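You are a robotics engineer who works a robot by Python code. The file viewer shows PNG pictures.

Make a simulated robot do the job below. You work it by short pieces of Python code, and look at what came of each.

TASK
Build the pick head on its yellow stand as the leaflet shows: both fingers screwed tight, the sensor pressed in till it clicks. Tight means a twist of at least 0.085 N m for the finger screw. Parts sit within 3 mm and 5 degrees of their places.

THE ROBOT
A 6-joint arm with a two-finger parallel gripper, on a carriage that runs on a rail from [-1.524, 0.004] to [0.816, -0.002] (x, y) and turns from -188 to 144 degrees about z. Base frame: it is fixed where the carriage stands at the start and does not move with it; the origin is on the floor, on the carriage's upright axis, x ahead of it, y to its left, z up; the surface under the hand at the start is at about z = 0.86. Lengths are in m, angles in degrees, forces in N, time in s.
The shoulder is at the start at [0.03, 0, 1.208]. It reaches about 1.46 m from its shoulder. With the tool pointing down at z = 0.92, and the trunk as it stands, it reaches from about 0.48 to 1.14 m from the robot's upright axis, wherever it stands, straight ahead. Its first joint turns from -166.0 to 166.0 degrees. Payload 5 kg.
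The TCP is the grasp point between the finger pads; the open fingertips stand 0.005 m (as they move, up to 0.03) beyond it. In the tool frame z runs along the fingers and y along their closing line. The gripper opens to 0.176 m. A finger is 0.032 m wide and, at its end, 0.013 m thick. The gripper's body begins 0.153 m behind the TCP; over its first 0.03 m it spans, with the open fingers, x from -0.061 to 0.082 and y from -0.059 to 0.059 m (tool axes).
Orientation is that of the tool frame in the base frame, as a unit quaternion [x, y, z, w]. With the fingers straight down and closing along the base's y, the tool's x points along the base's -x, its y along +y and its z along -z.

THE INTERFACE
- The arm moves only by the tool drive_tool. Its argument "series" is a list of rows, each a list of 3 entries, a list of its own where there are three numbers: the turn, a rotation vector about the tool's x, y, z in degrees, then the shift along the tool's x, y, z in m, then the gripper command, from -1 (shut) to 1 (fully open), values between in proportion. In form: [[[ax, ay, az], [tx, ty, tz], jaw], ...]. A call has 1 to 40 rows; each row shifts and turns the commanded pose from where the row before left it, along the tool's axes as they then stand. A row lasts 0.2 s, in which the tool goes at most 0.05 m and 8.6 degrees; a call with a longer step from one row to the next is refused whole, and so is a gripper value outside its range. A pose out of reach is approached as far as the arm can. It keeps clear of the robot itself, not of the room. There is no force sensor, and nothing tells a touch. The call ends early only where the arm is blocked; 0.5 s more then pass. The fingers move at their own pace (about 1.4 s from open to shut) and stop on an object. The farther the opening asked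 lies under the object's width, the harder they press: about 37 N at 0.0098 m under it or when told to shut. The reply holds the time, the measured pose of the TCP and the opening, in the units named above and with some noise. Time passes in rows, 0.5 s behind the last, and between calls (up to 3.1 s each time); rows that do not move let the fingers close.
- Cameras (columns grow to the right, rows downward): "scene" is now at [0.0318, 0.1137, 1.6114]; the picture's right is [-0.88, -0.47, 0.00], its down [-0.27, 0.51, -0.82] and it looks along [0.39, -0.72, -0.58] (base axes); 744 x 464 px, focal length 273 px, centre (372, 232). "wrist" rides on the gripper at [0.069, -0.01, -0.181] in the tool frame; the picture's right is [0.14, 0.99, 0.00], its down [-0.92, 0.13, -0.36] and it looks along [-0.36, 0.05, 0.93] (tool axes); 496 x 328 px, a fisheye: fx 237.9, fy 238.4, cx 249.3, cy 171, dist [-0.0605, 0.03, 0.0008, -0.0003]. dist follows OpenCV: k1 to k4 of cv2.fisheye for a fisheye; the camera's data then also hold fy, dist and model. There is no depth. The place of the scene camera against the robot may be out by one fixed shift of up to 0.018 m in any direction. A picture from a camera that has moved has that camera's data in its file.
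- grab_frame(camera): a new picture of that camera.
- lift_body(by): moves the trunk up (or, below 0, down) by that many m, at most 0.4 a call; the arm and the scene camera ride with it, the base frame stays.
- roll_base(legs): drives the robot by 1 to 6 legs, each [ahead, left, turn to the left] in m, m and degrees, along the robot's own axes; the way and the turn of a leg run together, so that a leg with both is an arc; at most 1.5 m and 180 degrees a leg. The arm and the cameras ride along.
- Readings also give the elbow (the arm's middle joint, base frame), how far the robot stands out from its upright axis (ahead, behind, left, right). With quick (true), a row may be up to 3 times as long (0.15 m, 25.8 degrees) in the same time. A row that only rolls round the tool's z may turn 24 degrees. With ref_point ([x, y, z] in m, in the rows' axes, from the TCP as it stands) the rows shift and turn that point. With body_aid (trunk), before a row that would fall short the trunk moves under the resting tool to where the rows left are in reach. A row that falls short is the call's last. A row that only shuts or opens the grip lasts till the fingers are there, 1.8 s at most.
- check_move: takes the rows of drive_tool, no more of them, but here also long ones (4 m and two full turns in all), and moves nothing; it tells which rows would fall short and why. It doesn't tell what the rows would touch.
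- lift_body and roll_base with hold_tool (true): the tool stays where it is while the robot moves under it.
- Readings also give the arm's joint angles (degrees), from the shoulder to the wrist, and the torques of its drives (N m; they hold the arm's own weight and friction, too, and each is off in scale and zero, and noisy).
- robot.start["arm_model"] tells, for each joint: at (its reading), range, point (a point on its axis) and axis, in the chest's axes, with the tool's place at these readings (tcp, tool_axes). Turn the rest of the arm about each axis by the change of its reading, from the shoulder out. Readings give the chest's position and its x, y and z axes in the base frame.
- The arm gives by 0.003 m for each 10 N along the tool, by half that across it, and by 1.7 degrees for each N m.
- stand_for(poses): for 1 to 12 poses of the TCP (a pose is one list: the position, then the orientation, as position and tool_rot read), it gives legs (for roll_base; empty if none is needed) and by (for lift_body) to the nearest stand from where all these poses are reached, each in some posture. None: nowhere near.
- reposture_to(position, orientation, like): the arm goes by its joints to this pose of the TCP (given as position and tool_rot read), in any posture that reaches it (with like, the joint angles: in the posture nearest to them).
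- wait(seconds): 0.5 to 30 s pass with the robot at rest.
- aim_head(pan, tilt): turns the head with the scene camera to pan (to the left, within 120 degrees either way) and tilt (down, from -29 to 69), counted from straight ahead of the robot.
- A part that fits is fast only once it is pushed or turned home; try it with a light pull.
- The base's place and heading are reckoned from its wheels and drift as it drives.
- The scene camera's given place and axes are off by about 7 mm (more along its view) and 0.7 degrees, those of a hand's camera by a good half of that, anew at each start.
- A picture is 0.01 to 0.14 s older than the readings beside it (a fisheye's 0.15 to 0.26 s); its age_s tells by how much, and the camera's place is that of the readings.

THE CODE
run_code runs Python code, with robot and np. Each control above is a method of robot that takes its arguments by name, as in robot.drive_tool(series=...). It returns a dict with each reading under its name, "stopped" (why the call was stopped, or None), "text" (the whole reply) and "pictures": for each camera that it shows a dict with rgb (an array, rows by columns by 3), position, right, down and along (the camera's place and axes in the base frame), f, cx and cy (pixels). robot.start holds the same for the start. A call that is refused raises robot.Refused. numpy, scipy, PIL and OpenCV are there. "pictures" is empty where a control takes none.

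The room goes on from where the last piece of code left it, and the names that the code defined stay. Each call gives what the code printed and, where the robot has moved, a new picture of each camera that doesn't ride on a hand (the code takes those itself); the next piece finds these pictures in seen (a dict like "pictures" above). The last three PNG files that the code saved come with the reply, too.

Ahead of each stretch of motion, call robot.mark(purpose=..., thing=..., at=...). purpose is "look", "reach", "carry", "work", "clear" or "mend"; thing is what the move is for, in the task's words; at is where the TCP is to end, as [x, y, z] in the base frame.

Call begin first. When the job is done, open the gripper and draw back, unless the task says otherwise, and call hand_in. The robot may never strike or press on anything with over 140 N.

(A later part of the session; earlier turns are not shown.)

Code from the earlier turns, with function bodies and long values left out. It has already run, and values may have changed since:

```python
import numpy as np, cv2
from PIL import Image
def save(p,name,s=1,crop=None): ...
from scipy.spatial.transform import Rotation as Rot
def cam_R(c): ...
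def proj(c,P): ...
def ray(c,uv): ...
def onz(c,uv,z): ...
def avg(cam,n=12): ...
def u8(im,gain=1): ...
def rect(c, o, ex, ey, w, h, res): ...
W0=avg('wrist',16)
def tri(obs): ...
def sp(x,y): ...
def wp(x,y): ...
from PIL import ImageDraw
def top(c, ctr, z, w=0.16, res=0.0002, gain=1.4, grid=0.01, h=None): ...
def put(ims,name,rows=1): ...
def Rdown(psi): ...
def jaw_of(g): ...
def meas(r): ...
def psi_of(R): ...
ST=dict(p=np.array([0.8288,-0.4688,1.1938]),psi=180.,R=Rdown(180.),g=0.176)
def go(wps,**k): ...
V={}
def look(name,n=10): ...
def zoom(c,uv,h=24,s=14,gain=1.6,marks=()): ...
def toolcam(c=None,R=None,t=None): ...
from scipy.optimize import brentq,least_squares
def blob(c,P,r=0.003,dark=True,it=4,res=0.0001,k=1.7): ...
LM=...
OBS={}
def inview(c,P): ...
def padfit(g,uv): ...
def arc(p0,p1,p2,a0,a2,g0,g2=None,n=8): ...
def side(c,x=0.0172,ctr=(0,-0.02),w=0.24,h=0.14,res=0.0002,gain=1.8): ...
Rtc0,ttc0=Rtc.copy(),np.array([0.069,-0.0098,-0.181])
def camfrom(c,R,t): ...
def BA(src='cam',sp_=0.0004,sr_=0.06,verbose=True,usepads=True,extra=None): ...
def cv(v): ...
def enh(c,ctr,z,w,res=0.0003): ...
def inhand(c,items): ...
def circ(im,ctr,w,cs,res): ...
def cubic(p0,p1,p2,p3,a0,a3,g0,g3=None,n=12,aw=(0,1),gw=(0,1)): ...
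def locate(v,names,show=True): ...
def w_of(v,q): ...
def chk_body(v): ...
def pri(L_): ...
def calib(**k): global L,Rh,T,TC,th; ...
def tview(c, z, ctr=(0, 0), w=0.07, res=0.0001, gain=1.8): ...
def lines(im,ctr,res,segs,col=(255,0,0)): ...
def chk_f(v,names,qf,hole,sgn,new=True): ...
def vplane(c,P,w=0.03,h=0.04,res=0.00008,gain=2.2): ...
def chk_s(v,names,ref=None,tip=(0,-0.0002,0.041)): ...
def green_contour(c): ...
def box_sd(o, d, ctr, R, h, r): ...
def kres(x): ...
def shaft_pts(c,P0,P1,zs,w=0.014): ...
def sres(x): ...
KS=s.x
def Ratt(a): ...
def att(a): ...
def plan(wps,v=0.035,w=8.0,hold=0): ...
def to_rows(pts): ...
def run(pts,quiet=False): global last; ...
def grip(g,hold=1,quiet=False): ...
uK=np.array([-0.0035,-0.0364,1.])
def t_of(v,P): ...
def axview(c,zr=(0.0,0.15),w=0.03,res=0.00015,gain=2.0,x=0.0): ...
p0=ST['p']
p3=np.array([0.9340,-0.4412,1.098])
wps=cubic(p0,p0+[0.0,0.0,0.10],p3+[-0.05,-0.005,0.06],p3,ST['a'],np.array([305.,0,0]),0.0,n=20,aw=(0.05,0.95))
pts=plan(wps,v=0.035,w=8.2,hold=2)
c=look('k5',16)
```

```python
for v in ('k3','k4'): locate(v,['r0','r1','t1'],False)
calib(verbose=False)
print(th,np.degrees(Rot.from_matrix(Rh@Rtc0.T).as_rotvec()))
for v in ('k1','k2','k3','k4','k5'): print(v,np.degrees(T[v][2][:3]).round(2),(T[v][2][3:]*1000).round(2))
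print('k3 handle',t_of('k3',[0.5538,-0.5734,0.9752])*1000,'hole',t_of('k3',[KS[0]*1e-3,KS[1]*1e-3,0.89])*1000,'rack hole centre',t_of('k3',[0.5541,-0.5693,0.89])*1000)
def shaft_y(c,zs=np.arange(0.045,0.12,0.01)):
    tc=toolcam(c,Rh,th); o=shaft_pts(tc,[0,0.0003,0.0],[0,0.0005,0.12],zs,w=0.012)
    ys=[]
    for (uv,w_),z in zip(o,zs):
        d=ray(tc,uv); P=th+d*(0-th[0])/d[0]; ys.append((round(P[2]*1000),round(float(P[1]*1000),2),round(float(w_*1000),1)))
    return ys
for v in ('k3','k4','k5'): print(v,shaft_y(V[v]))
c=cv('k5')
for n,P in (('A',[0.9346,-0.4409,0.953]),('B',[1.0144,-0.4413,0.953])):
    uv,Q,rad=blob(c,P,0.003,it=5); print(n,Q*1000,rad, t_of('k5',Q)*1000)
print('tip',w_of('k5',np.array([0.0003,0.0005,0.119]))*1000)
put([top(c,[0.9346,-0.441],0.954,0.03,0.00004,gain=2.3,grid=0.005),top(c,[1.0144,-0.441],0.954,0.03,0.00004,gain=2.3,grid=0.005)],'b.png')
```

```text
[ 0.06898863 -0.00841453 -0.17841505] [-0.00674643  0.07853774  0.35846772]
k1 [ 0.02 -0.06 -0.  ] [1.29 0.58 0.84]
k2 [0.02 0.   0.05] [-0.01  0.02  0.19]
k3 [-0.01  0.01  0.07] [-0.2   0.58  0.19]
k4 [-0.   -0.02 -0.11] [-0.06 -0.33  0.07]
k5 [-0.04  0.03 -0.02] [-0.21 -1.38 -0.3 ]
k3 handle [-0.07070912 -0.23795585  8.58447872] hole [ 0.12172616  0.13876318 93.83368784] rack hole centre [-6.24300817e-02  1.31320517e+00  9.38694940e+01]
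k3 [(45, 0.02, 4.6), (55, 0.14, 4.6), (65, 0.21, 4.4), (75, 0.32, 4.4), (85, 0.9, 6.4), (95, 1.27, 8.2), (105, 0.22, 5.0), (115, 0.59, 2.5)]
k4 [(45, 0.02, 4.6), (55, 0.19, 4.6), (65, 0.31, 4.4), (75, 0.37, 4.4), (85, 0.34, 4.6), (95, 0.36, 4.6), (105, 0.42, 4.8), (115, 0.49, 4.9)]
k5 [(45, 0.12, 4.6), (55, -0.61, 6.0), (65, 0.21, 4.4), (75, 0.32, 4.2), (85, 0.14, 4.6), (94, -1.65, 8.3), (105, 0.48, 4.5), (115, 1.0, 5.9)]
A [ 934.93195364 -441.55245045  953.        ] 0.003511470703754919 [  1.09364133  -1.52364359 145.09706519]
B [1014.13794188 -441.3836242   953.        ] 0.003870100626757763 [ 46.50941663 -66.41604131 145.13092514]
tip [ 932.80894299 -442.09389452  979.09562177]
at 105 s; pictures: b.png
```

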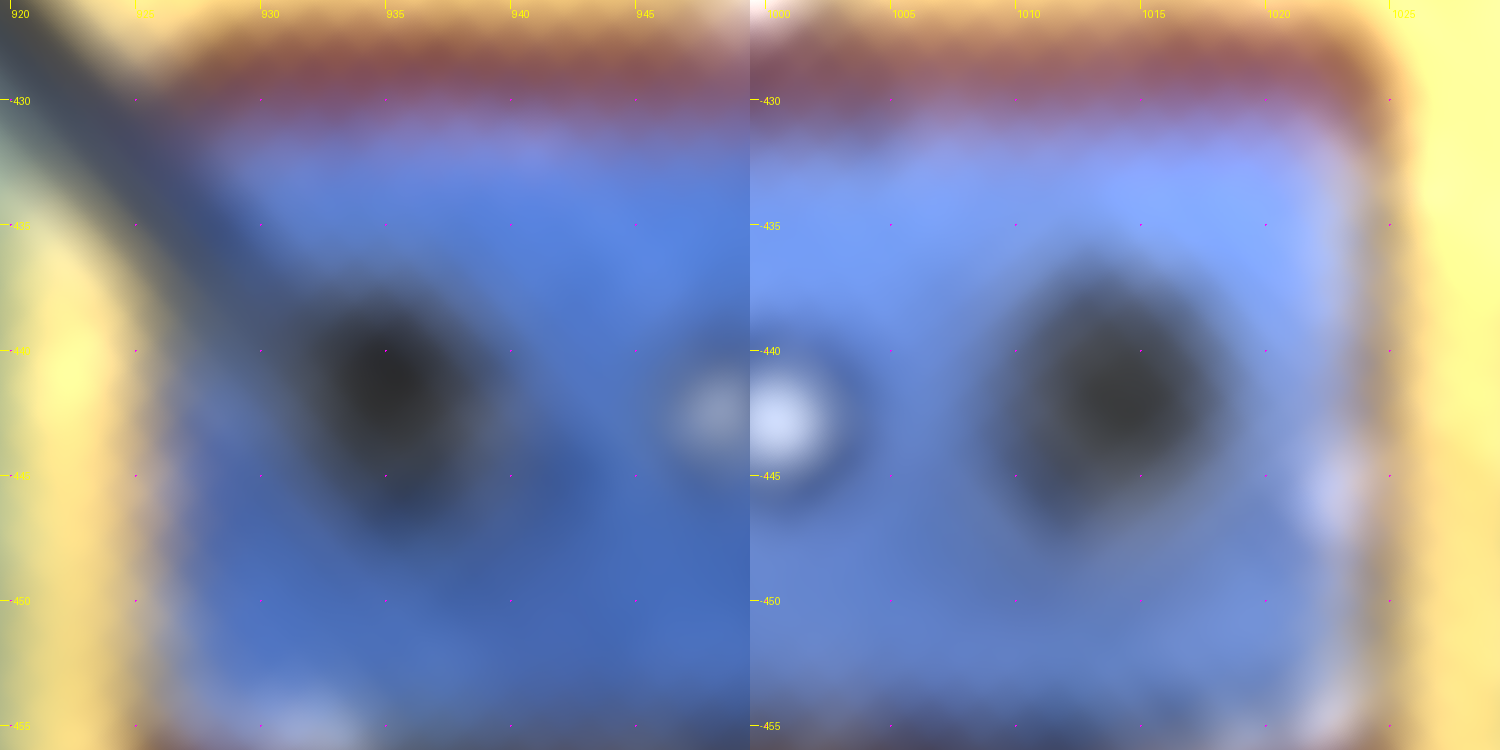

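```python
TIP=np.array([0.0002,0.0005,0.120])
SK={'A':np.array([0.9349,-0.4411,0.954]),'B':np.array([1.0144,-0.4416,0.954])}
def vis(v,n,margin=0.008):
    """is mark n clear of the hand, the key and the body in view v?"""
    c=cv(v); P=L[n]; R_,t_=(T[v][0],T[v][1]) if v in T else (V[v]['tR'],V[v]['tp'])
    if not inview(c,P): return False
    q=R_.T@(P-t_); d=q-th
    for z in np.linspace(-0.08,0.03,23):
        a=th+d*(z-th[2])/d[2]
        if abs(a[0])<0.018+0.006 and 0.033<abs(a[1])<0.075: return False
        if -0.002<z<0.018 and abs(a[0])<0.007+0.006 and abs(a[1])<0.045: return False
    for z in np.linspace(0.015,0.122,30):
        a=th+d*(z-th[2])/d[2]
        if z<q[2] and np.hypot(a[0],a[1])<0.009: return False
    dw=P-c['position']
    for z in np.linspace(P[2]+0.003,0.98,30):
        a=c['position']+dw*(z-c['position'][2])/dw[2]-[0.9745,-0.4411,0]; m=margin
        if n!='pS' and z<0.931 and abs(a[0])<0.055+m and abs(a[1])<0.021+m: return False
        if n!='pS' and z<0.925 and abs(a[0])<0.013+m and 0<a[1]<0.048+m: return False
        if z<0.955 and abs(a[0])<0.05+m and abs(a[1])<0.012+m: return False
        if abs(a[0])<0.019+m and abs(a[1])<0.012+m: return False
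    return True
FIX=False
def pose(v,names=('s1','s2','s3','s4','pS','r1')):
    """tool pose of one view against the fixed marks"""
    c=V[v]; T[v]=(c['tR'],c['tp'],np.zeros(6)); ob={}
    for n in names:
        if vis(v,n):
            uv,Q,rad=blob(cv(v),L[n],LM[n][1],it=6)
            if 0.005<rad<0.0068: ob[n]=uv
    def f(x):
        R=Rot.from_rotvec(x[:3]*1e-3).as_matrix()@c['tR']; t=c['tp']+x[3:]*1e-3
        cc=camfrom(W0,R@Rh,t+R@th)
        return np.r_[np.concatenate([(proj(cc,L[n])-uv)/(0.15 if n!='r1' else 0.4) for n,uv in ob.items()]),x[:3]/1.3,x[3:]/0.7]
    s=least_squares(f,np.zeros(6)); x=s.x*1e-3
    T[v]=(Rot.from_rotvec(x[:3]).as_matrix()@c['tR'],c['tp']+x[3:],x)
    return list(ob),s.cost
def chk_k(v,which,img=True,n=8):
    c=look(v,n); used,cost=pose(v)
    tip=w_of(v,TIP); print(v,'tip-socket',((tip-SK[which])*1000).round(2),'tcp z',round(T[v][1][2]*1000,2),'cmd z',round(ST['p'][2]*1000,2),'psi',round(psi_of(T[v][0]),2),'tilt',np.degrees(T[v][0][:2,2]).round(2),used,round(cost,1))
    if img: put([tview(c,T[v][1][2]-0.954,w=0.05,res=0.00007,gain=2.3),axview(c,(0.03,0.137)) [:714] if False else tview(c,0.001,w=0.1,res=0.00014)],'a.png')
    return tip-SK[which]
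r=go([(np.r_[ST['p'][:2]+[0.0019,0.0009],1.079],ST['a'],0.0)],v=0.008,hold=2)
e=chk_k('k6','A'); print(shaft_y(V['k6']))
```

```text
t 106.3 pos [ 0.9368 -0.4395  1.0803] err mm [0.9 0.8 1.3] rot err [ 0.1  -0.05  0.13] gap 0.0795 J [32.8, 37.9, 0.0, 94.0, 0.1, 48.1, -157.8] tq [-2.32, -55.68, 1.88, -17.53, 0.26, -0.86, -0.64] stopped None
k6 tip-socket [1.45 0.66 6.2 ] tcp z 1080.2 cmd z 1079.0 psi -54.88 tilt [0.04 0.07] ['s2', 's3', 's4', 'r1'] 0.7
[(45, 0.12, 4.2), (55, 0.29, 4.1), (65, 0.31, 4.0), (75, -0.33, 5.6), (85, 0.44, 5.6), (95, 0.36, 4.5), (105, -0.13, 3.9), (116, 2.06, 7.8)]
at 106 s; pictures: scene, a.png
```

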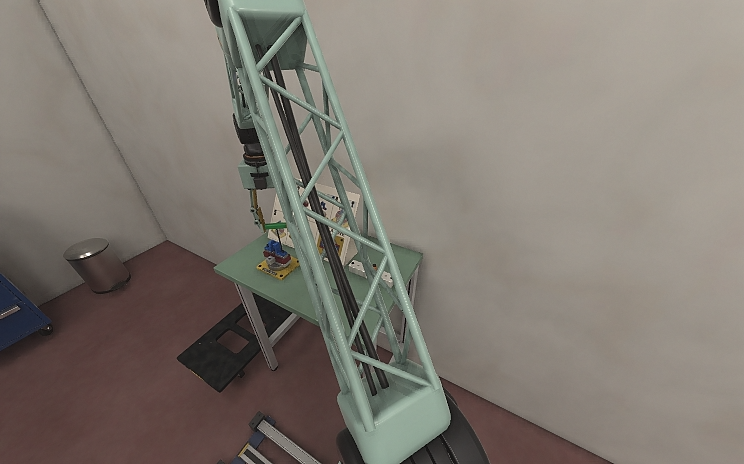

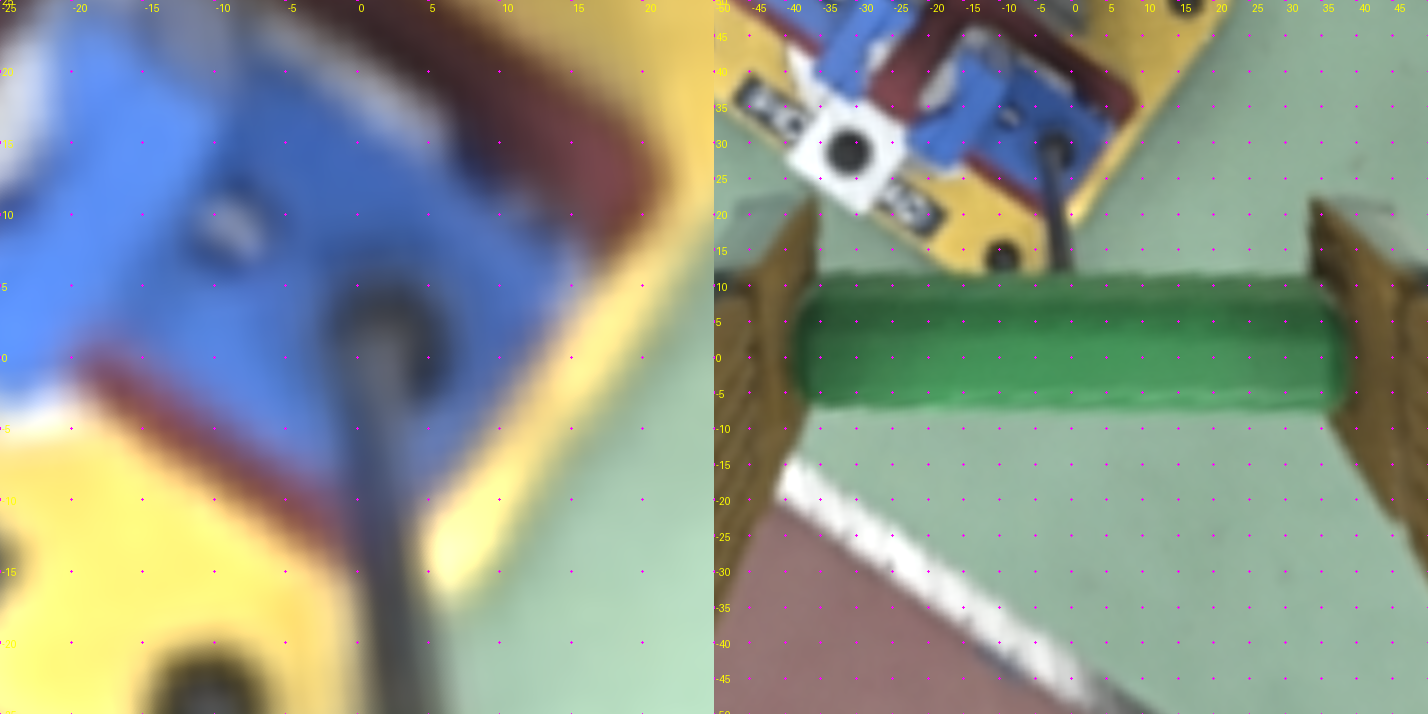

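```python
r=go([(ST['p']+[-0.0010,-0.0004,-0.002],ST['a'],0.0)],v=0.003,hold=2)
e=chk_k('k7','A')
```

```text
t 107.6 pos [ 0.9351 -0.4395  1.0771] err mm [0.2 1.2 0.1] rot err [0.05 0.1  0.13] gap 0.0795 J [32.8, 37.9, 0.0, 94.2, 0.1, 47.9, -157.8] tq [-3.1, -54.46, 3.66, -18.05, 0.39, -0.98, -0.51] stopped None
k7 tip-socket [0.18 1.34 3.66] tcp z 1077.66 cmd z 1077.0 psi -54.88 tilt [-0.08  0.06] ['s2', 's3', 's4', 'r1'] 1.1
at 108 s; pictures: scene, a.png
```

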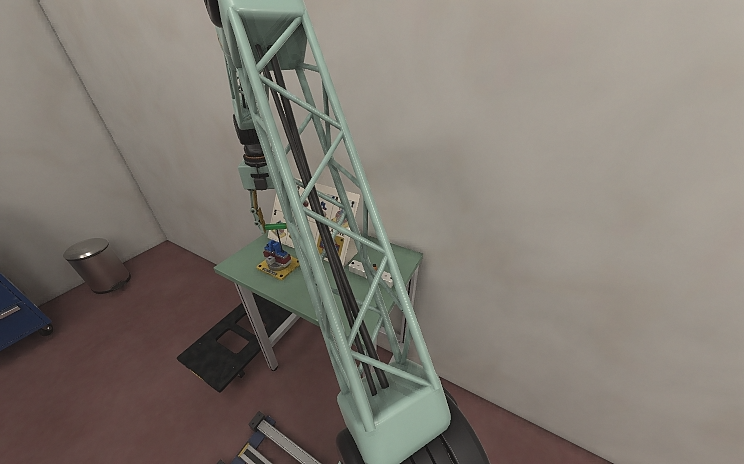

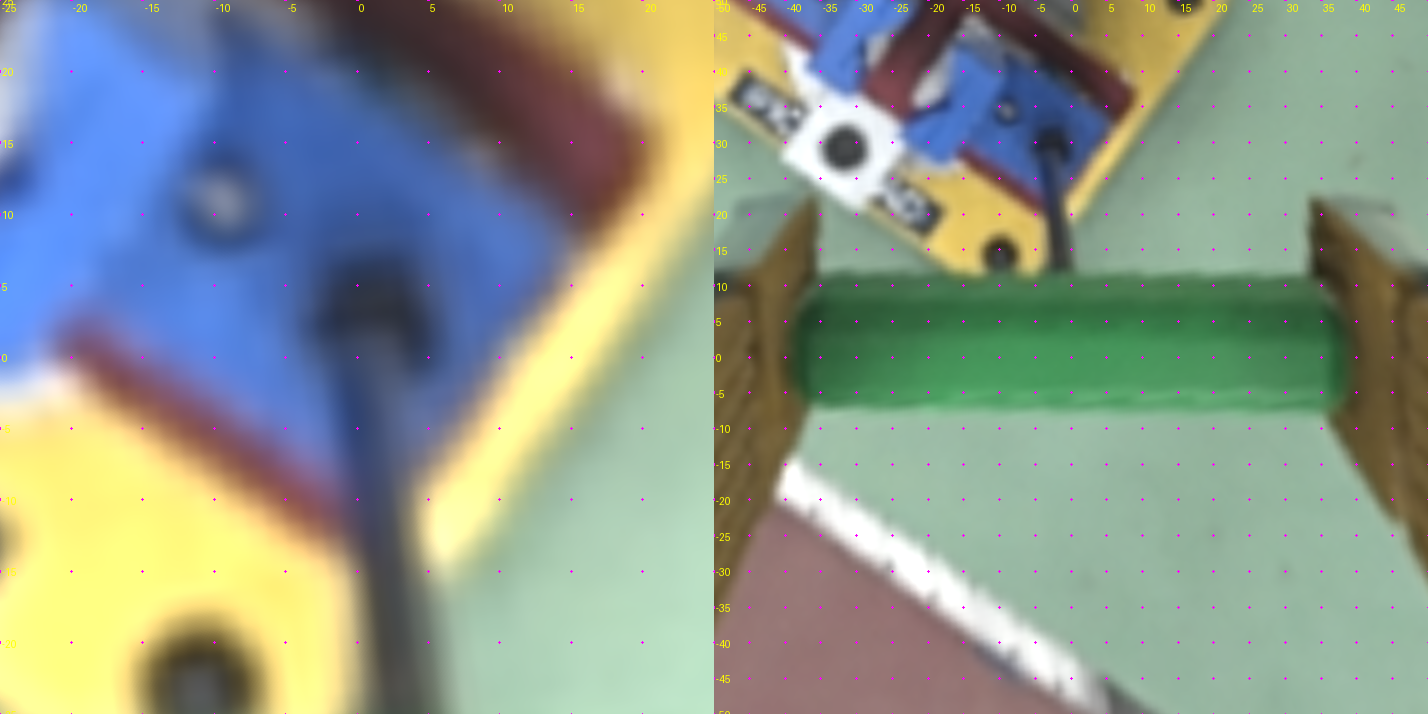

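```python
robot.mark(purpose='work',thing='set the key into the near screw and turn it tight',at=[0.9349,-0.4411,1.07])
p=ST['p']+[0.0,-0.0009,0]
r=go([(p+[0,0,-0.0007],ST['a'],0.0,0.001),(p+[0,0,-0.0065],ST['a'],0.0)],v=0.002,hold=2)
e=chk_k('k8','A')
```

```text
t 109.4 pos [ 0.9358 -0.4404  1.0762] err mm [0.9 1.2 5.7] rot err [0.05 0.1  0.13] gap 0.0795 J [32.8, 38.1, 0.0, 94.2, 0.0, 47.8, -157.9] tq [-2.05, -46.18, 1.29, -10.44, 0.59, -1.1, -0.53] stopped None
k8 tip-socket [0.08 0.23 2.5 ] tcp z 1076.5 cmd z 1070.5 psi -54.87 tilt [-0.11  0.05] ['s2', 's3', 's4', 'r1'] 0.4
at 109 s; pictures: scene, a.png
```

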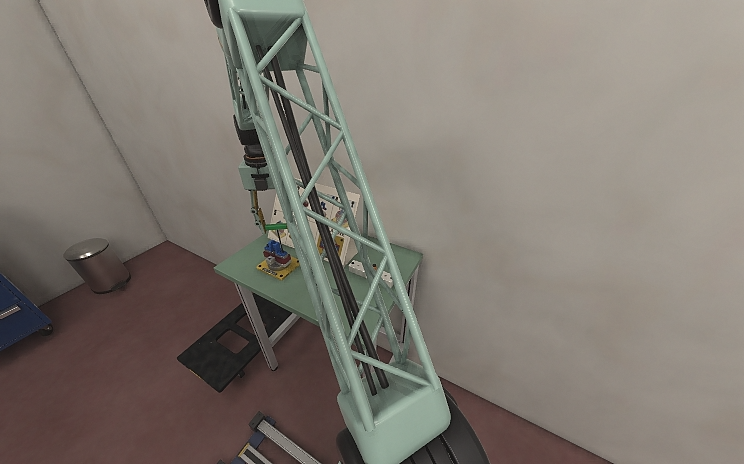

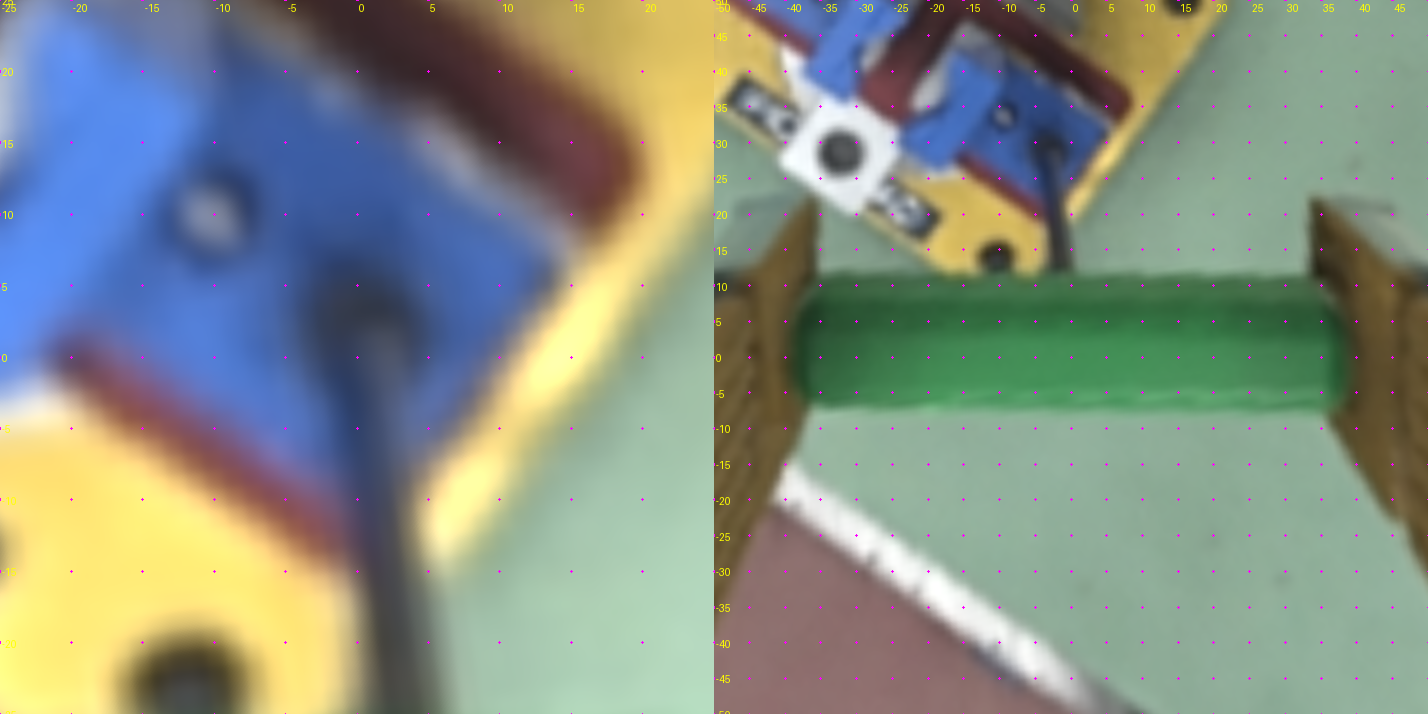

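```python
def roll(d,step=20.,hold=2,dz=0.,quiet=False):
    n=int(np.ceil(abs(d)/step)); a0=ST['a'].copy(); p0=ST['p'].copy()
    pts=[(p0+[0,0,dz*(i+1)/n],a0+[d*(i+1)/n,0,0],ST['g']) for i in range(n)]
    return run(pts+[pts[-1]]*hold,quiet)
r=roll(-70,step=8,dz=0.001,hold=1)
e=chk_k('k9','A')
```

```text
t 111.8 pos [ 0.9347 -0.4394  1.0756] err mm [-0.2  2.2  4.1] rot err [-0.1  -0.31  0.38] gap 0.0795 J [32.9, 38.0, 0.0, 94.4, 0.0, 47.5, -88.2] tq [-3.39, -49.62, 2.23, -11.38, 0.62, -0.33, -0.31] stopped None
k9 tip-socket [ 0.06 -0.16  1.78] tcp z 1075.78 cmd z 1071.5 psi -124.61 tilt [ 0.31 -0.16] ['s1', 's4'] 4.2
at 112 s; pictures: scene, a.png
```

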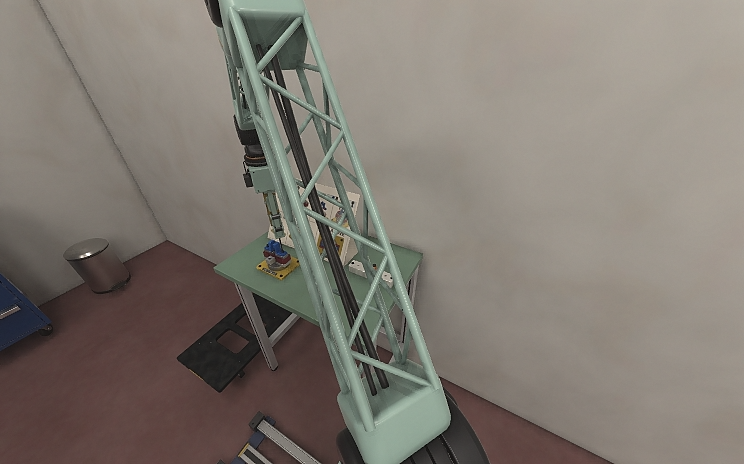

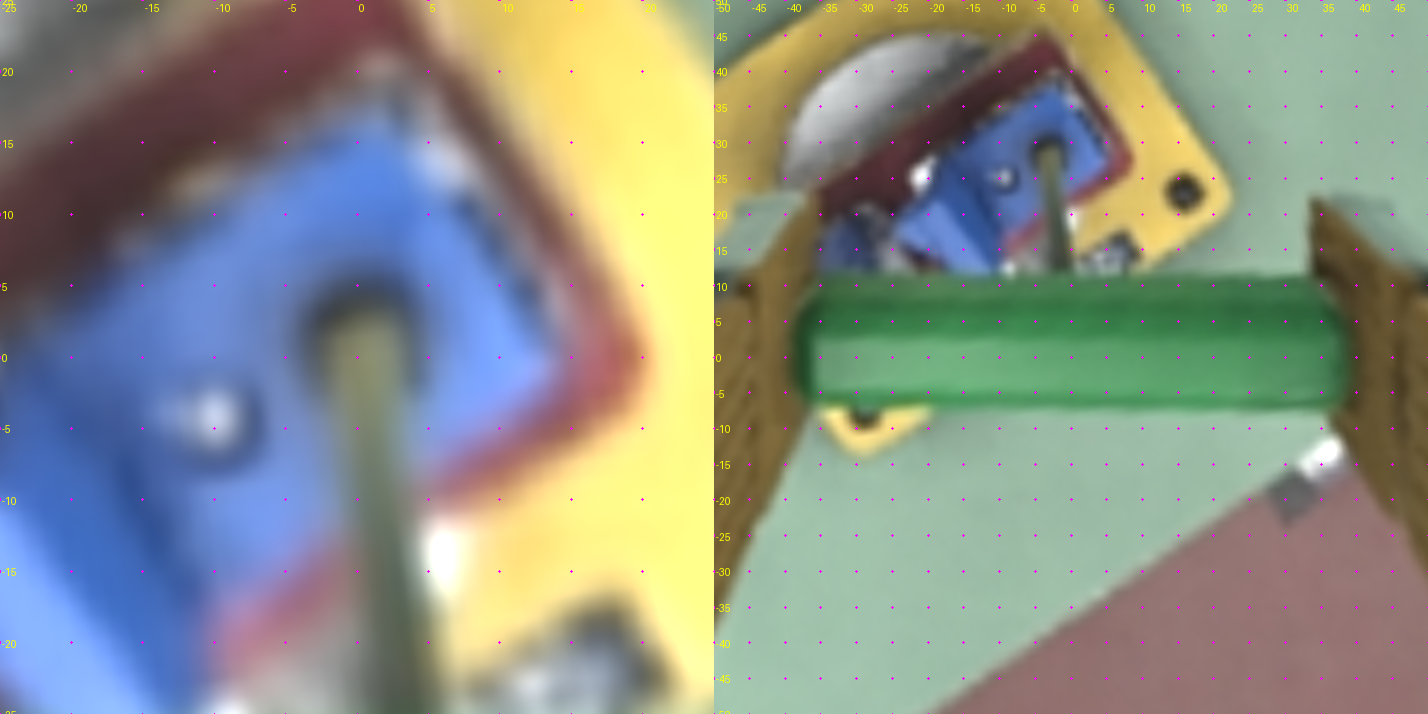

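```python
r=roll(-120,step=15,hold=1)
e=chk_k('k10','A')
```

```text
t 113.7 pos [ 0.9356 -0.4397  1.074 ] err mm [0.7 1.9 2.5] rot err [-0.23  0.28  0.16] gap 0.0795 J [32.6, 38.2, 0.0, 94.2, -0.6, 47.7, 32.7] tq [-2.35, -52.75, 2.76, -16.18, 1.36, -1.24, -0.42] stopped None
k10 tip-socket [-0.84  1.7   0.26] tcp z 1074.27 cmd z 1071.5 psi 116.01 tilt [-0.33 -0.34] ['s1', 's2', 's4', 'pS', 'r1'] 366.0
at 114 s; pictures: scene, a.png
```

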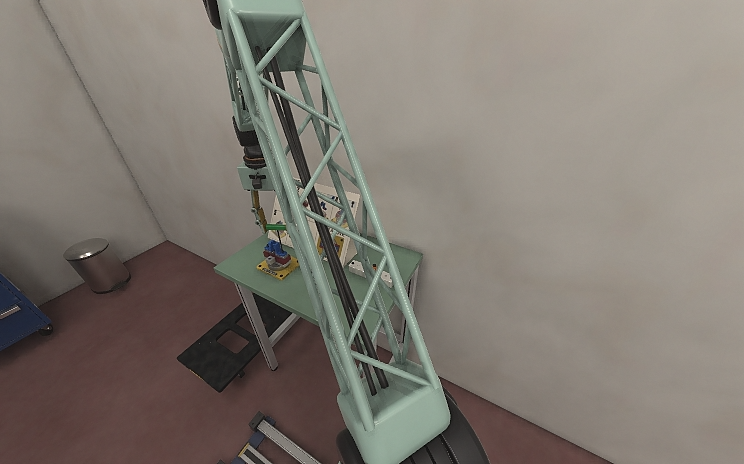

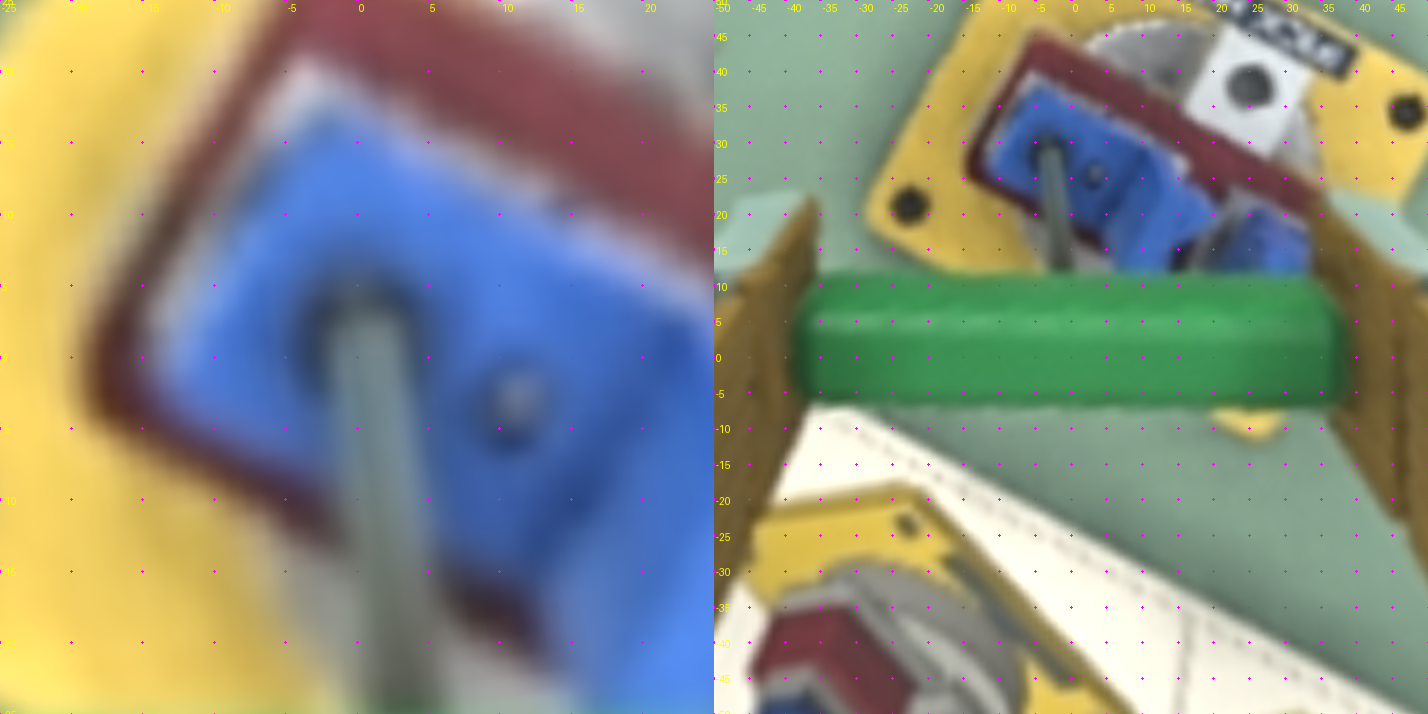

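```python
def pose(v,names=('s1','s2','s3','s4','pS')):
    c=V[v]; T[v]=(c['tR'],c['tp'],np.zeros(6)); ob={}
    for n in names:
        if vis(v,n):
            uv,Q,rad=blob(cv(v),L[n],LM[n][1],it=6)
            if 0.005<rad<0.0068 and np.linalg.norm(Q-L[n])<0.005: ob[n]=uv
    def f(x):
        R=Rot.from_rotvec(x[:3]*1e-3).as_matrix()@c['tR']; t=c['tp']+x[3:]*1e-3
        cc=camfrom(W0,R@Rh,t+R@th)
        return np.r_[np.concatenate([(proj(cc,L[n])-uv)/0.15 for n,uv in ob.items()]+[[]]),x[:3]/1.3,x[3:]/0.7]
    s=least_squares(f,np.zeros(6),loss='soft_l1',f_scale=1.5); x=s.x*1e-3
    T[v]=(Rot.from_rotvec(x[:3]).as_matrix()@c['tR'],c['tp']+x[3:],x)
    return list(ob),s.cost
for v in ('k8','k9','k10'): print(pose(v),((w_of(v,TIP)-SK['A'])*1000).round(2))
r=roll(-66,step=8.3,dz=-0.002,hold=1)
e=chk_k('k11','A')
```

```text
(['s2', 's3', 's4'], np.float64(0.2983948630227344)) [0.08 0.25 2.44]
(['s1', 's4'], np.float64(3.1443665950081723)) [ 0.06 -0.25  1.84]
(['s1', 's4', 'pS'], np.float64(57.09054917920931)) [-0.94  0.56 -0.41]
t 116.0 pos [ 0.9353 -0.4399  1.0738] err mm [0.4 1.7 4.3] rot err [0.17 0.46 0.29] gap 0.0795 J [32.8, 38.3, 0.0, 94.0, -0.1, 48.1, 98.1] tq [-3.05, -53.08, 1.04, -15.28, 0.59, -2.51, -0.64] stopped None
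k11 tip-socket [ 0.08  0.09 -0.19] tcp z 1073.82 cmd z 1069.5 psi 49.28 tilt [-0.4   0.15] ['s1', 's2', 's3', 'pS'] 7.0
at 116 s; pictures: scene, a.png
```

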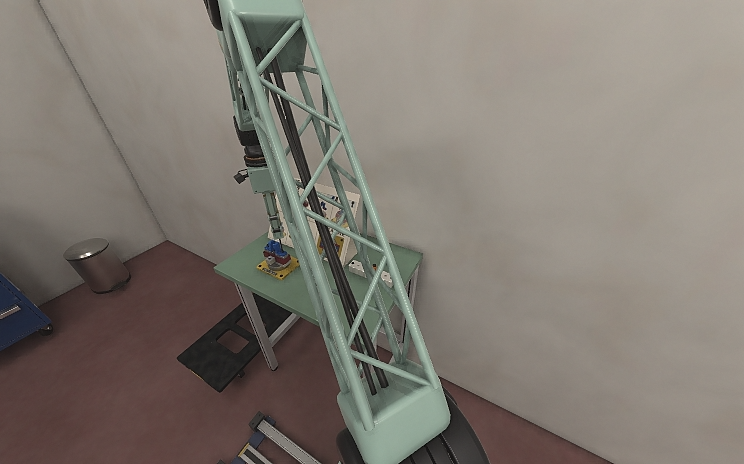

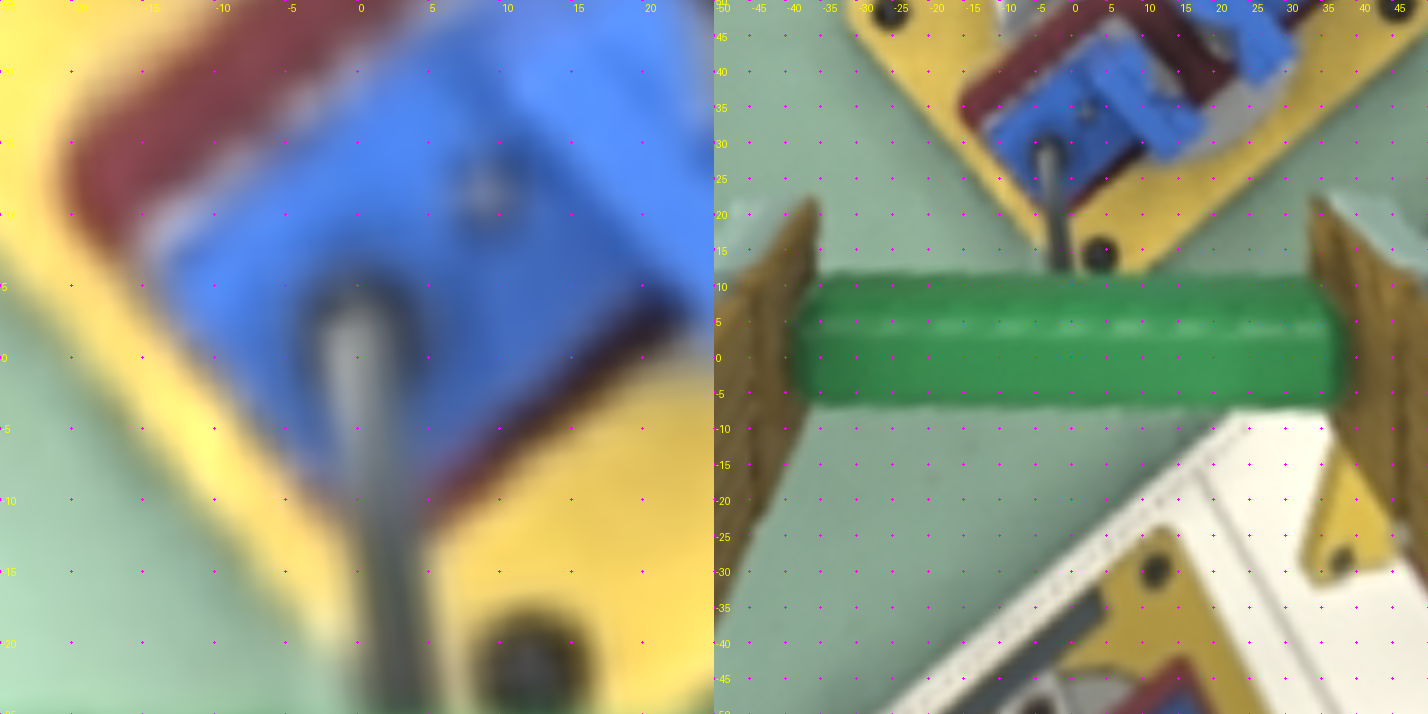

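```python
r=roll(-66,step=11,hold=2)
e=chk_k('k12','A')
```

```text
t 117.8 pos [ 0.9359 -0.4407  1.0736] err mm [1.  0.9 4.1] rot err [0.15 0.21 0.2 ] gap 0.0795 J [32.8, 38.3, 0.0, 94.0, 0.0, 48.0, 164.1] tq [-1.1, -53.19, 0.9, -15.05, 0.25, -1.1, -0.83] stopped None
k12 tip-socket [ 0.11  0.33 -0.75] tcp z 1073.25 cmd z 1069.5 psi -16.74 tilt [-0.19  0.17] ['s1', 's2', 's3', 's4', 'pS'] 4.3
at 118 s; pictures: scene, a.png
```

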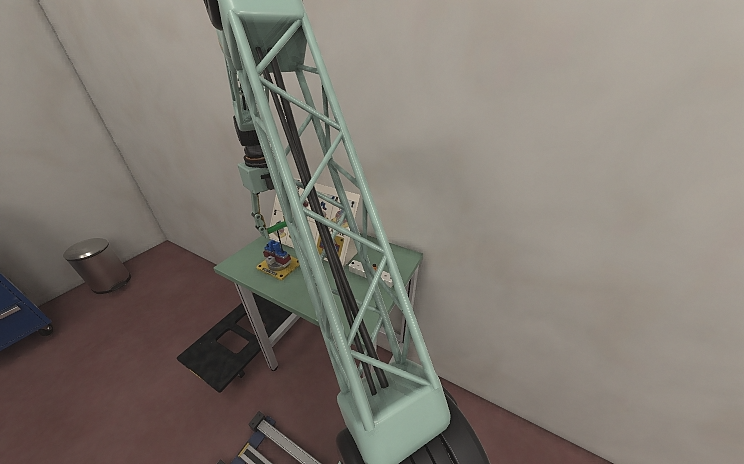

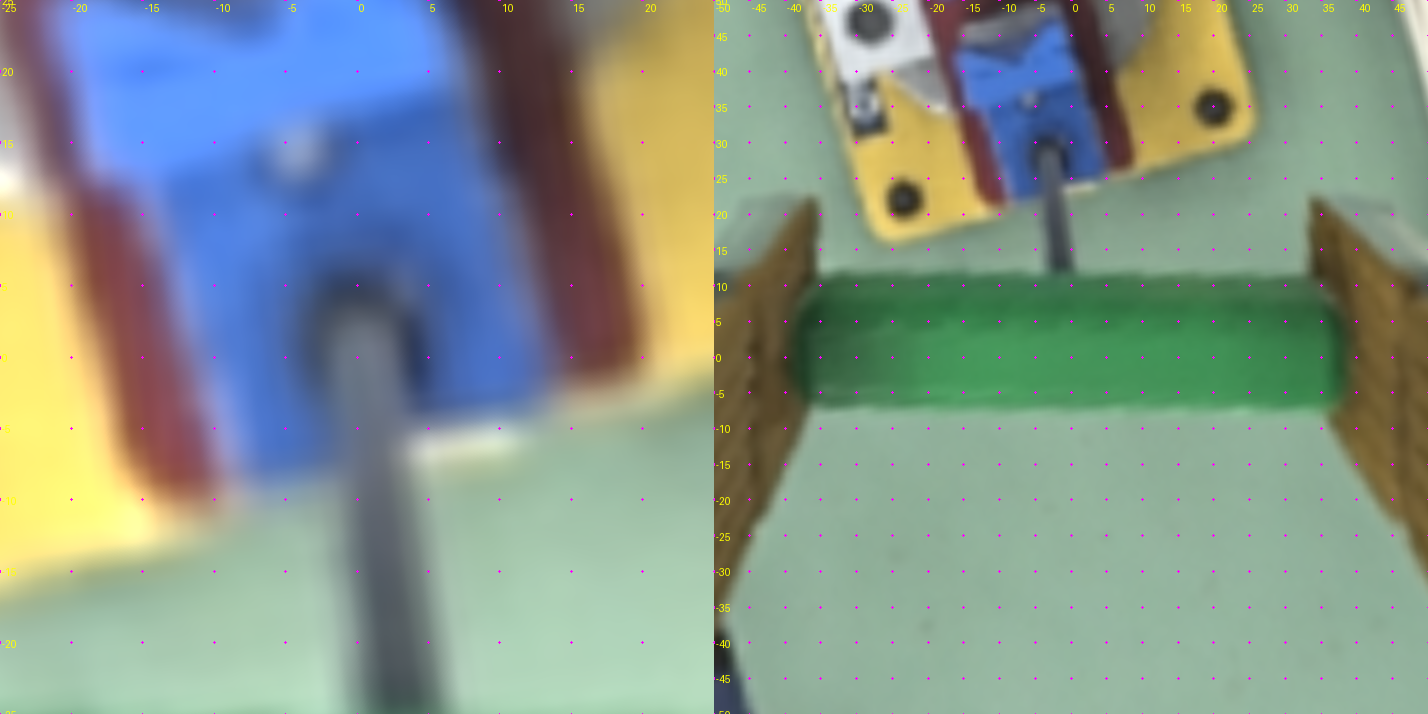

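```python
def rewind(zup,back=303.):
    p=np.r_[ST['p'][:2],zup]; a0=ST['a'].copy()
    pts=plan([(p,a0,0.0)],v=0.005)
    n=int(np.ceil(back/23.5))+1
    w=np.ones(n); w[0]=w[-1]=0.5; s=np.cumsum(w)/w.sum()
    pts+=[(p,a0+[back*x,0,0],0.0) for x in s]
    return pts
pts=rewind(1.0795)
r=run(pts+[pts[-1]]*2)
e=chk_k('k13','A')
put([tview(V[v],T[v][1][2]-0.954,w=0.04,res=0.00007,gain=2.3) for v in ('k6','k7','k13')],'b.png')
```

```text
t 122.8 pos [ 0.937  -0.4391  1.0804] err mm [2.1 2.5 0.9] rot err [0.07 0.09 0.01] gap 0.0795 J [32.8, 37.8, 0.0, 94.1, 0.0, 48.0, -138.6] tq [-2.35, -56.19, 3.9, -17.06, 0.14, -0.51, -0.46] stopped None
k13 tip-socket [0.43 0.7  6.27] tcp z 1080.27 cmd z 1079.5 psi -74.04 tilt [-0.13  0.04] ['s3', 's4'] 2.9
at 123 s; pictures: scene, a.png, b.png
```

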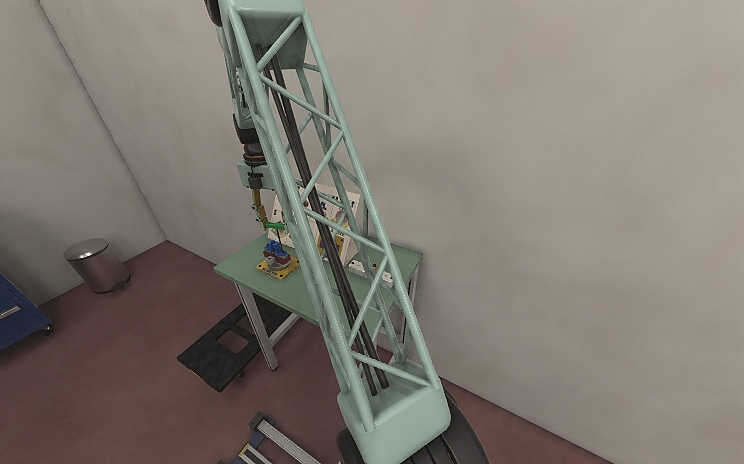

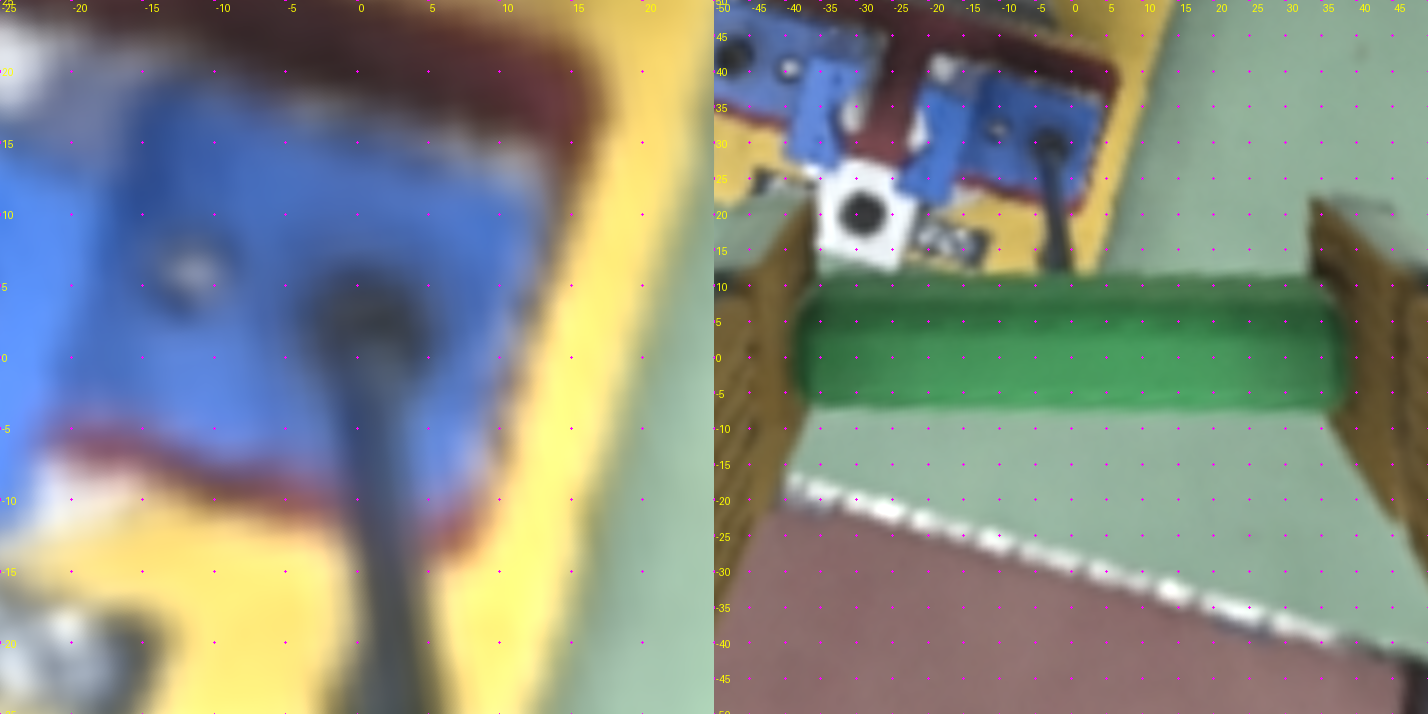

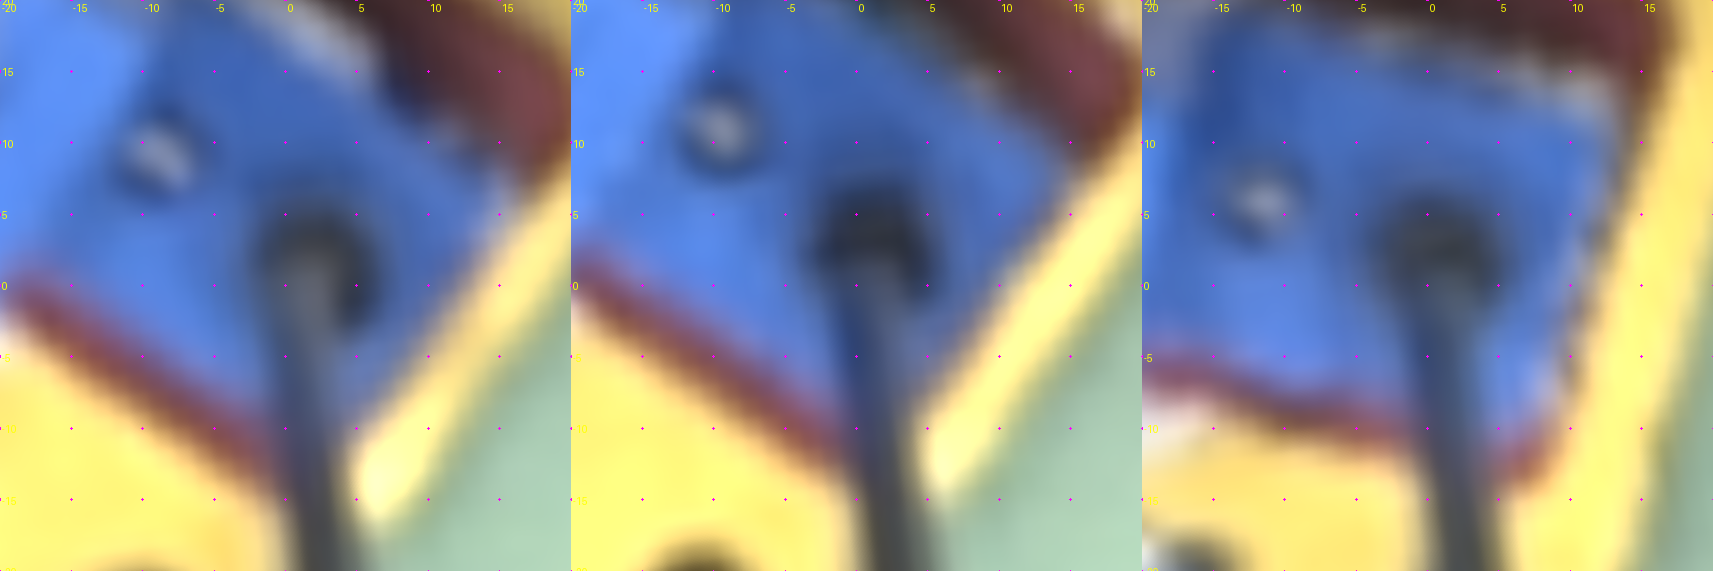

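```python
p=ST['p']+[-0.0003,-0.0004,0]
r=go([(p+[0,0,-0.002],ST['a'],0.0),(np.r_[p[:2],1.0695],ST['a'],0.0)],v=0.003,hold=2)
e=chk_k('k14','A')
```

```text
t 124.5 pos [ 0.9356 -0.4401  1.0726] err mm [1.  1.9 3.1] rot err [ 0.05 -0.32  0.42] gap 0.0795 J [33.0, 38.1, 0.0, 94.5, 0.4, 47.2, -139.6] tq [-0.55, -50.99, 1.0, -14.49, 0.1, -0.77, -0.54] stopped None
k14 tip-socket [-0.41  0.91 -1.43] tcp z 1072.57 cmd z 1069.5 psi -73.59 tilt [0.28 0.05] ['s3', 's4'] 1.5
at 125 s; pictures: scene, a.png
```

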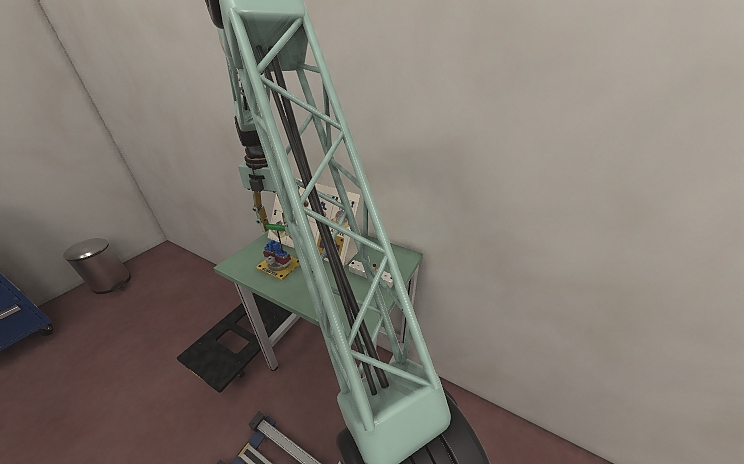

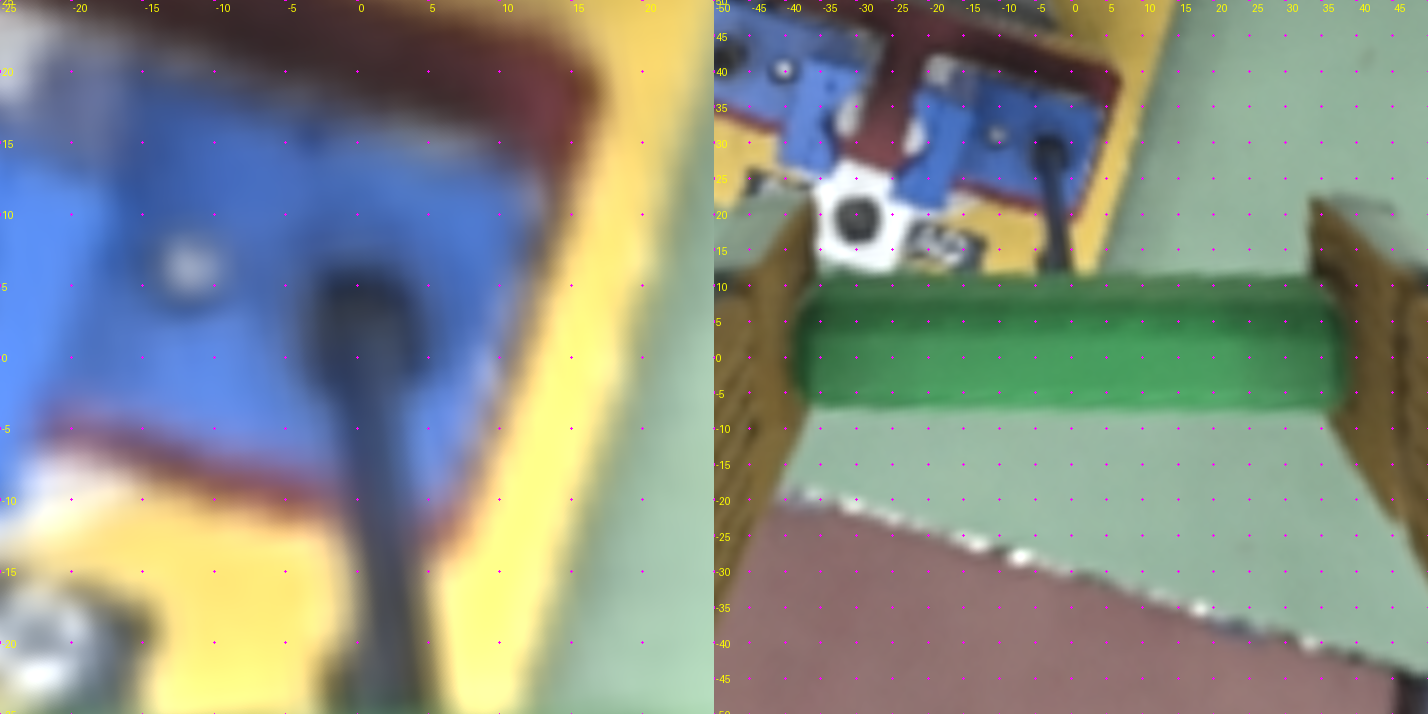

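```python
r=roll(-171,step=14.5,hold=2)
e=chk_k('k15','A',img=False)
if r['stopped'] is None and r['joint torques'][6]<-0.25:
    r=roll(-132,step=14.7,hold=2)
    e=chk_k('k16','A')
```

```text
t 127.6 pos [ 0.9359 -0.4396  1.0721] err mm [1.3 2.4 2.6] rot err [-0.48  0.31  0.16] gap 0.0795 J [32.6, 38.2, 0.0, 94.4, -0.8, 47.4, 32.9] tq [-1.89, -53.57, 3.24, -13.41, 1.28, -1.0, -0.64] stopped None
k15 tip-socket [ 1.16  0.32 -1.62] tcp z 1072.38 cmd z 1069.5 psi 115.2 tilt [-0.24 -0.5 ] ['s1', 's2', 's4', 'pS'] 10.0
t 129.8 pos [ 0.935  -0.44    1.0723] err mm [0.4 2.  2.8] rot err [0.28 0.31 0.45] gap 0.0795 J [32.9, 38.4, 0.0, 94.1, 0.1, 47.9, 163.8] tq [0.0, -52.36, 2.63, -14.66, 0.13, -1.55, -0.53] stopped None
k16 tip-socket [-0.38  0.67 -1.58] tcp z 1072.42 cmd z 1069.5 psi -16.06 tilt [-0.27  0.29] ['s1', 's2', 's3', 's4', 'pS'] 12.8
at 130 s; pictures: scene, a.png
```

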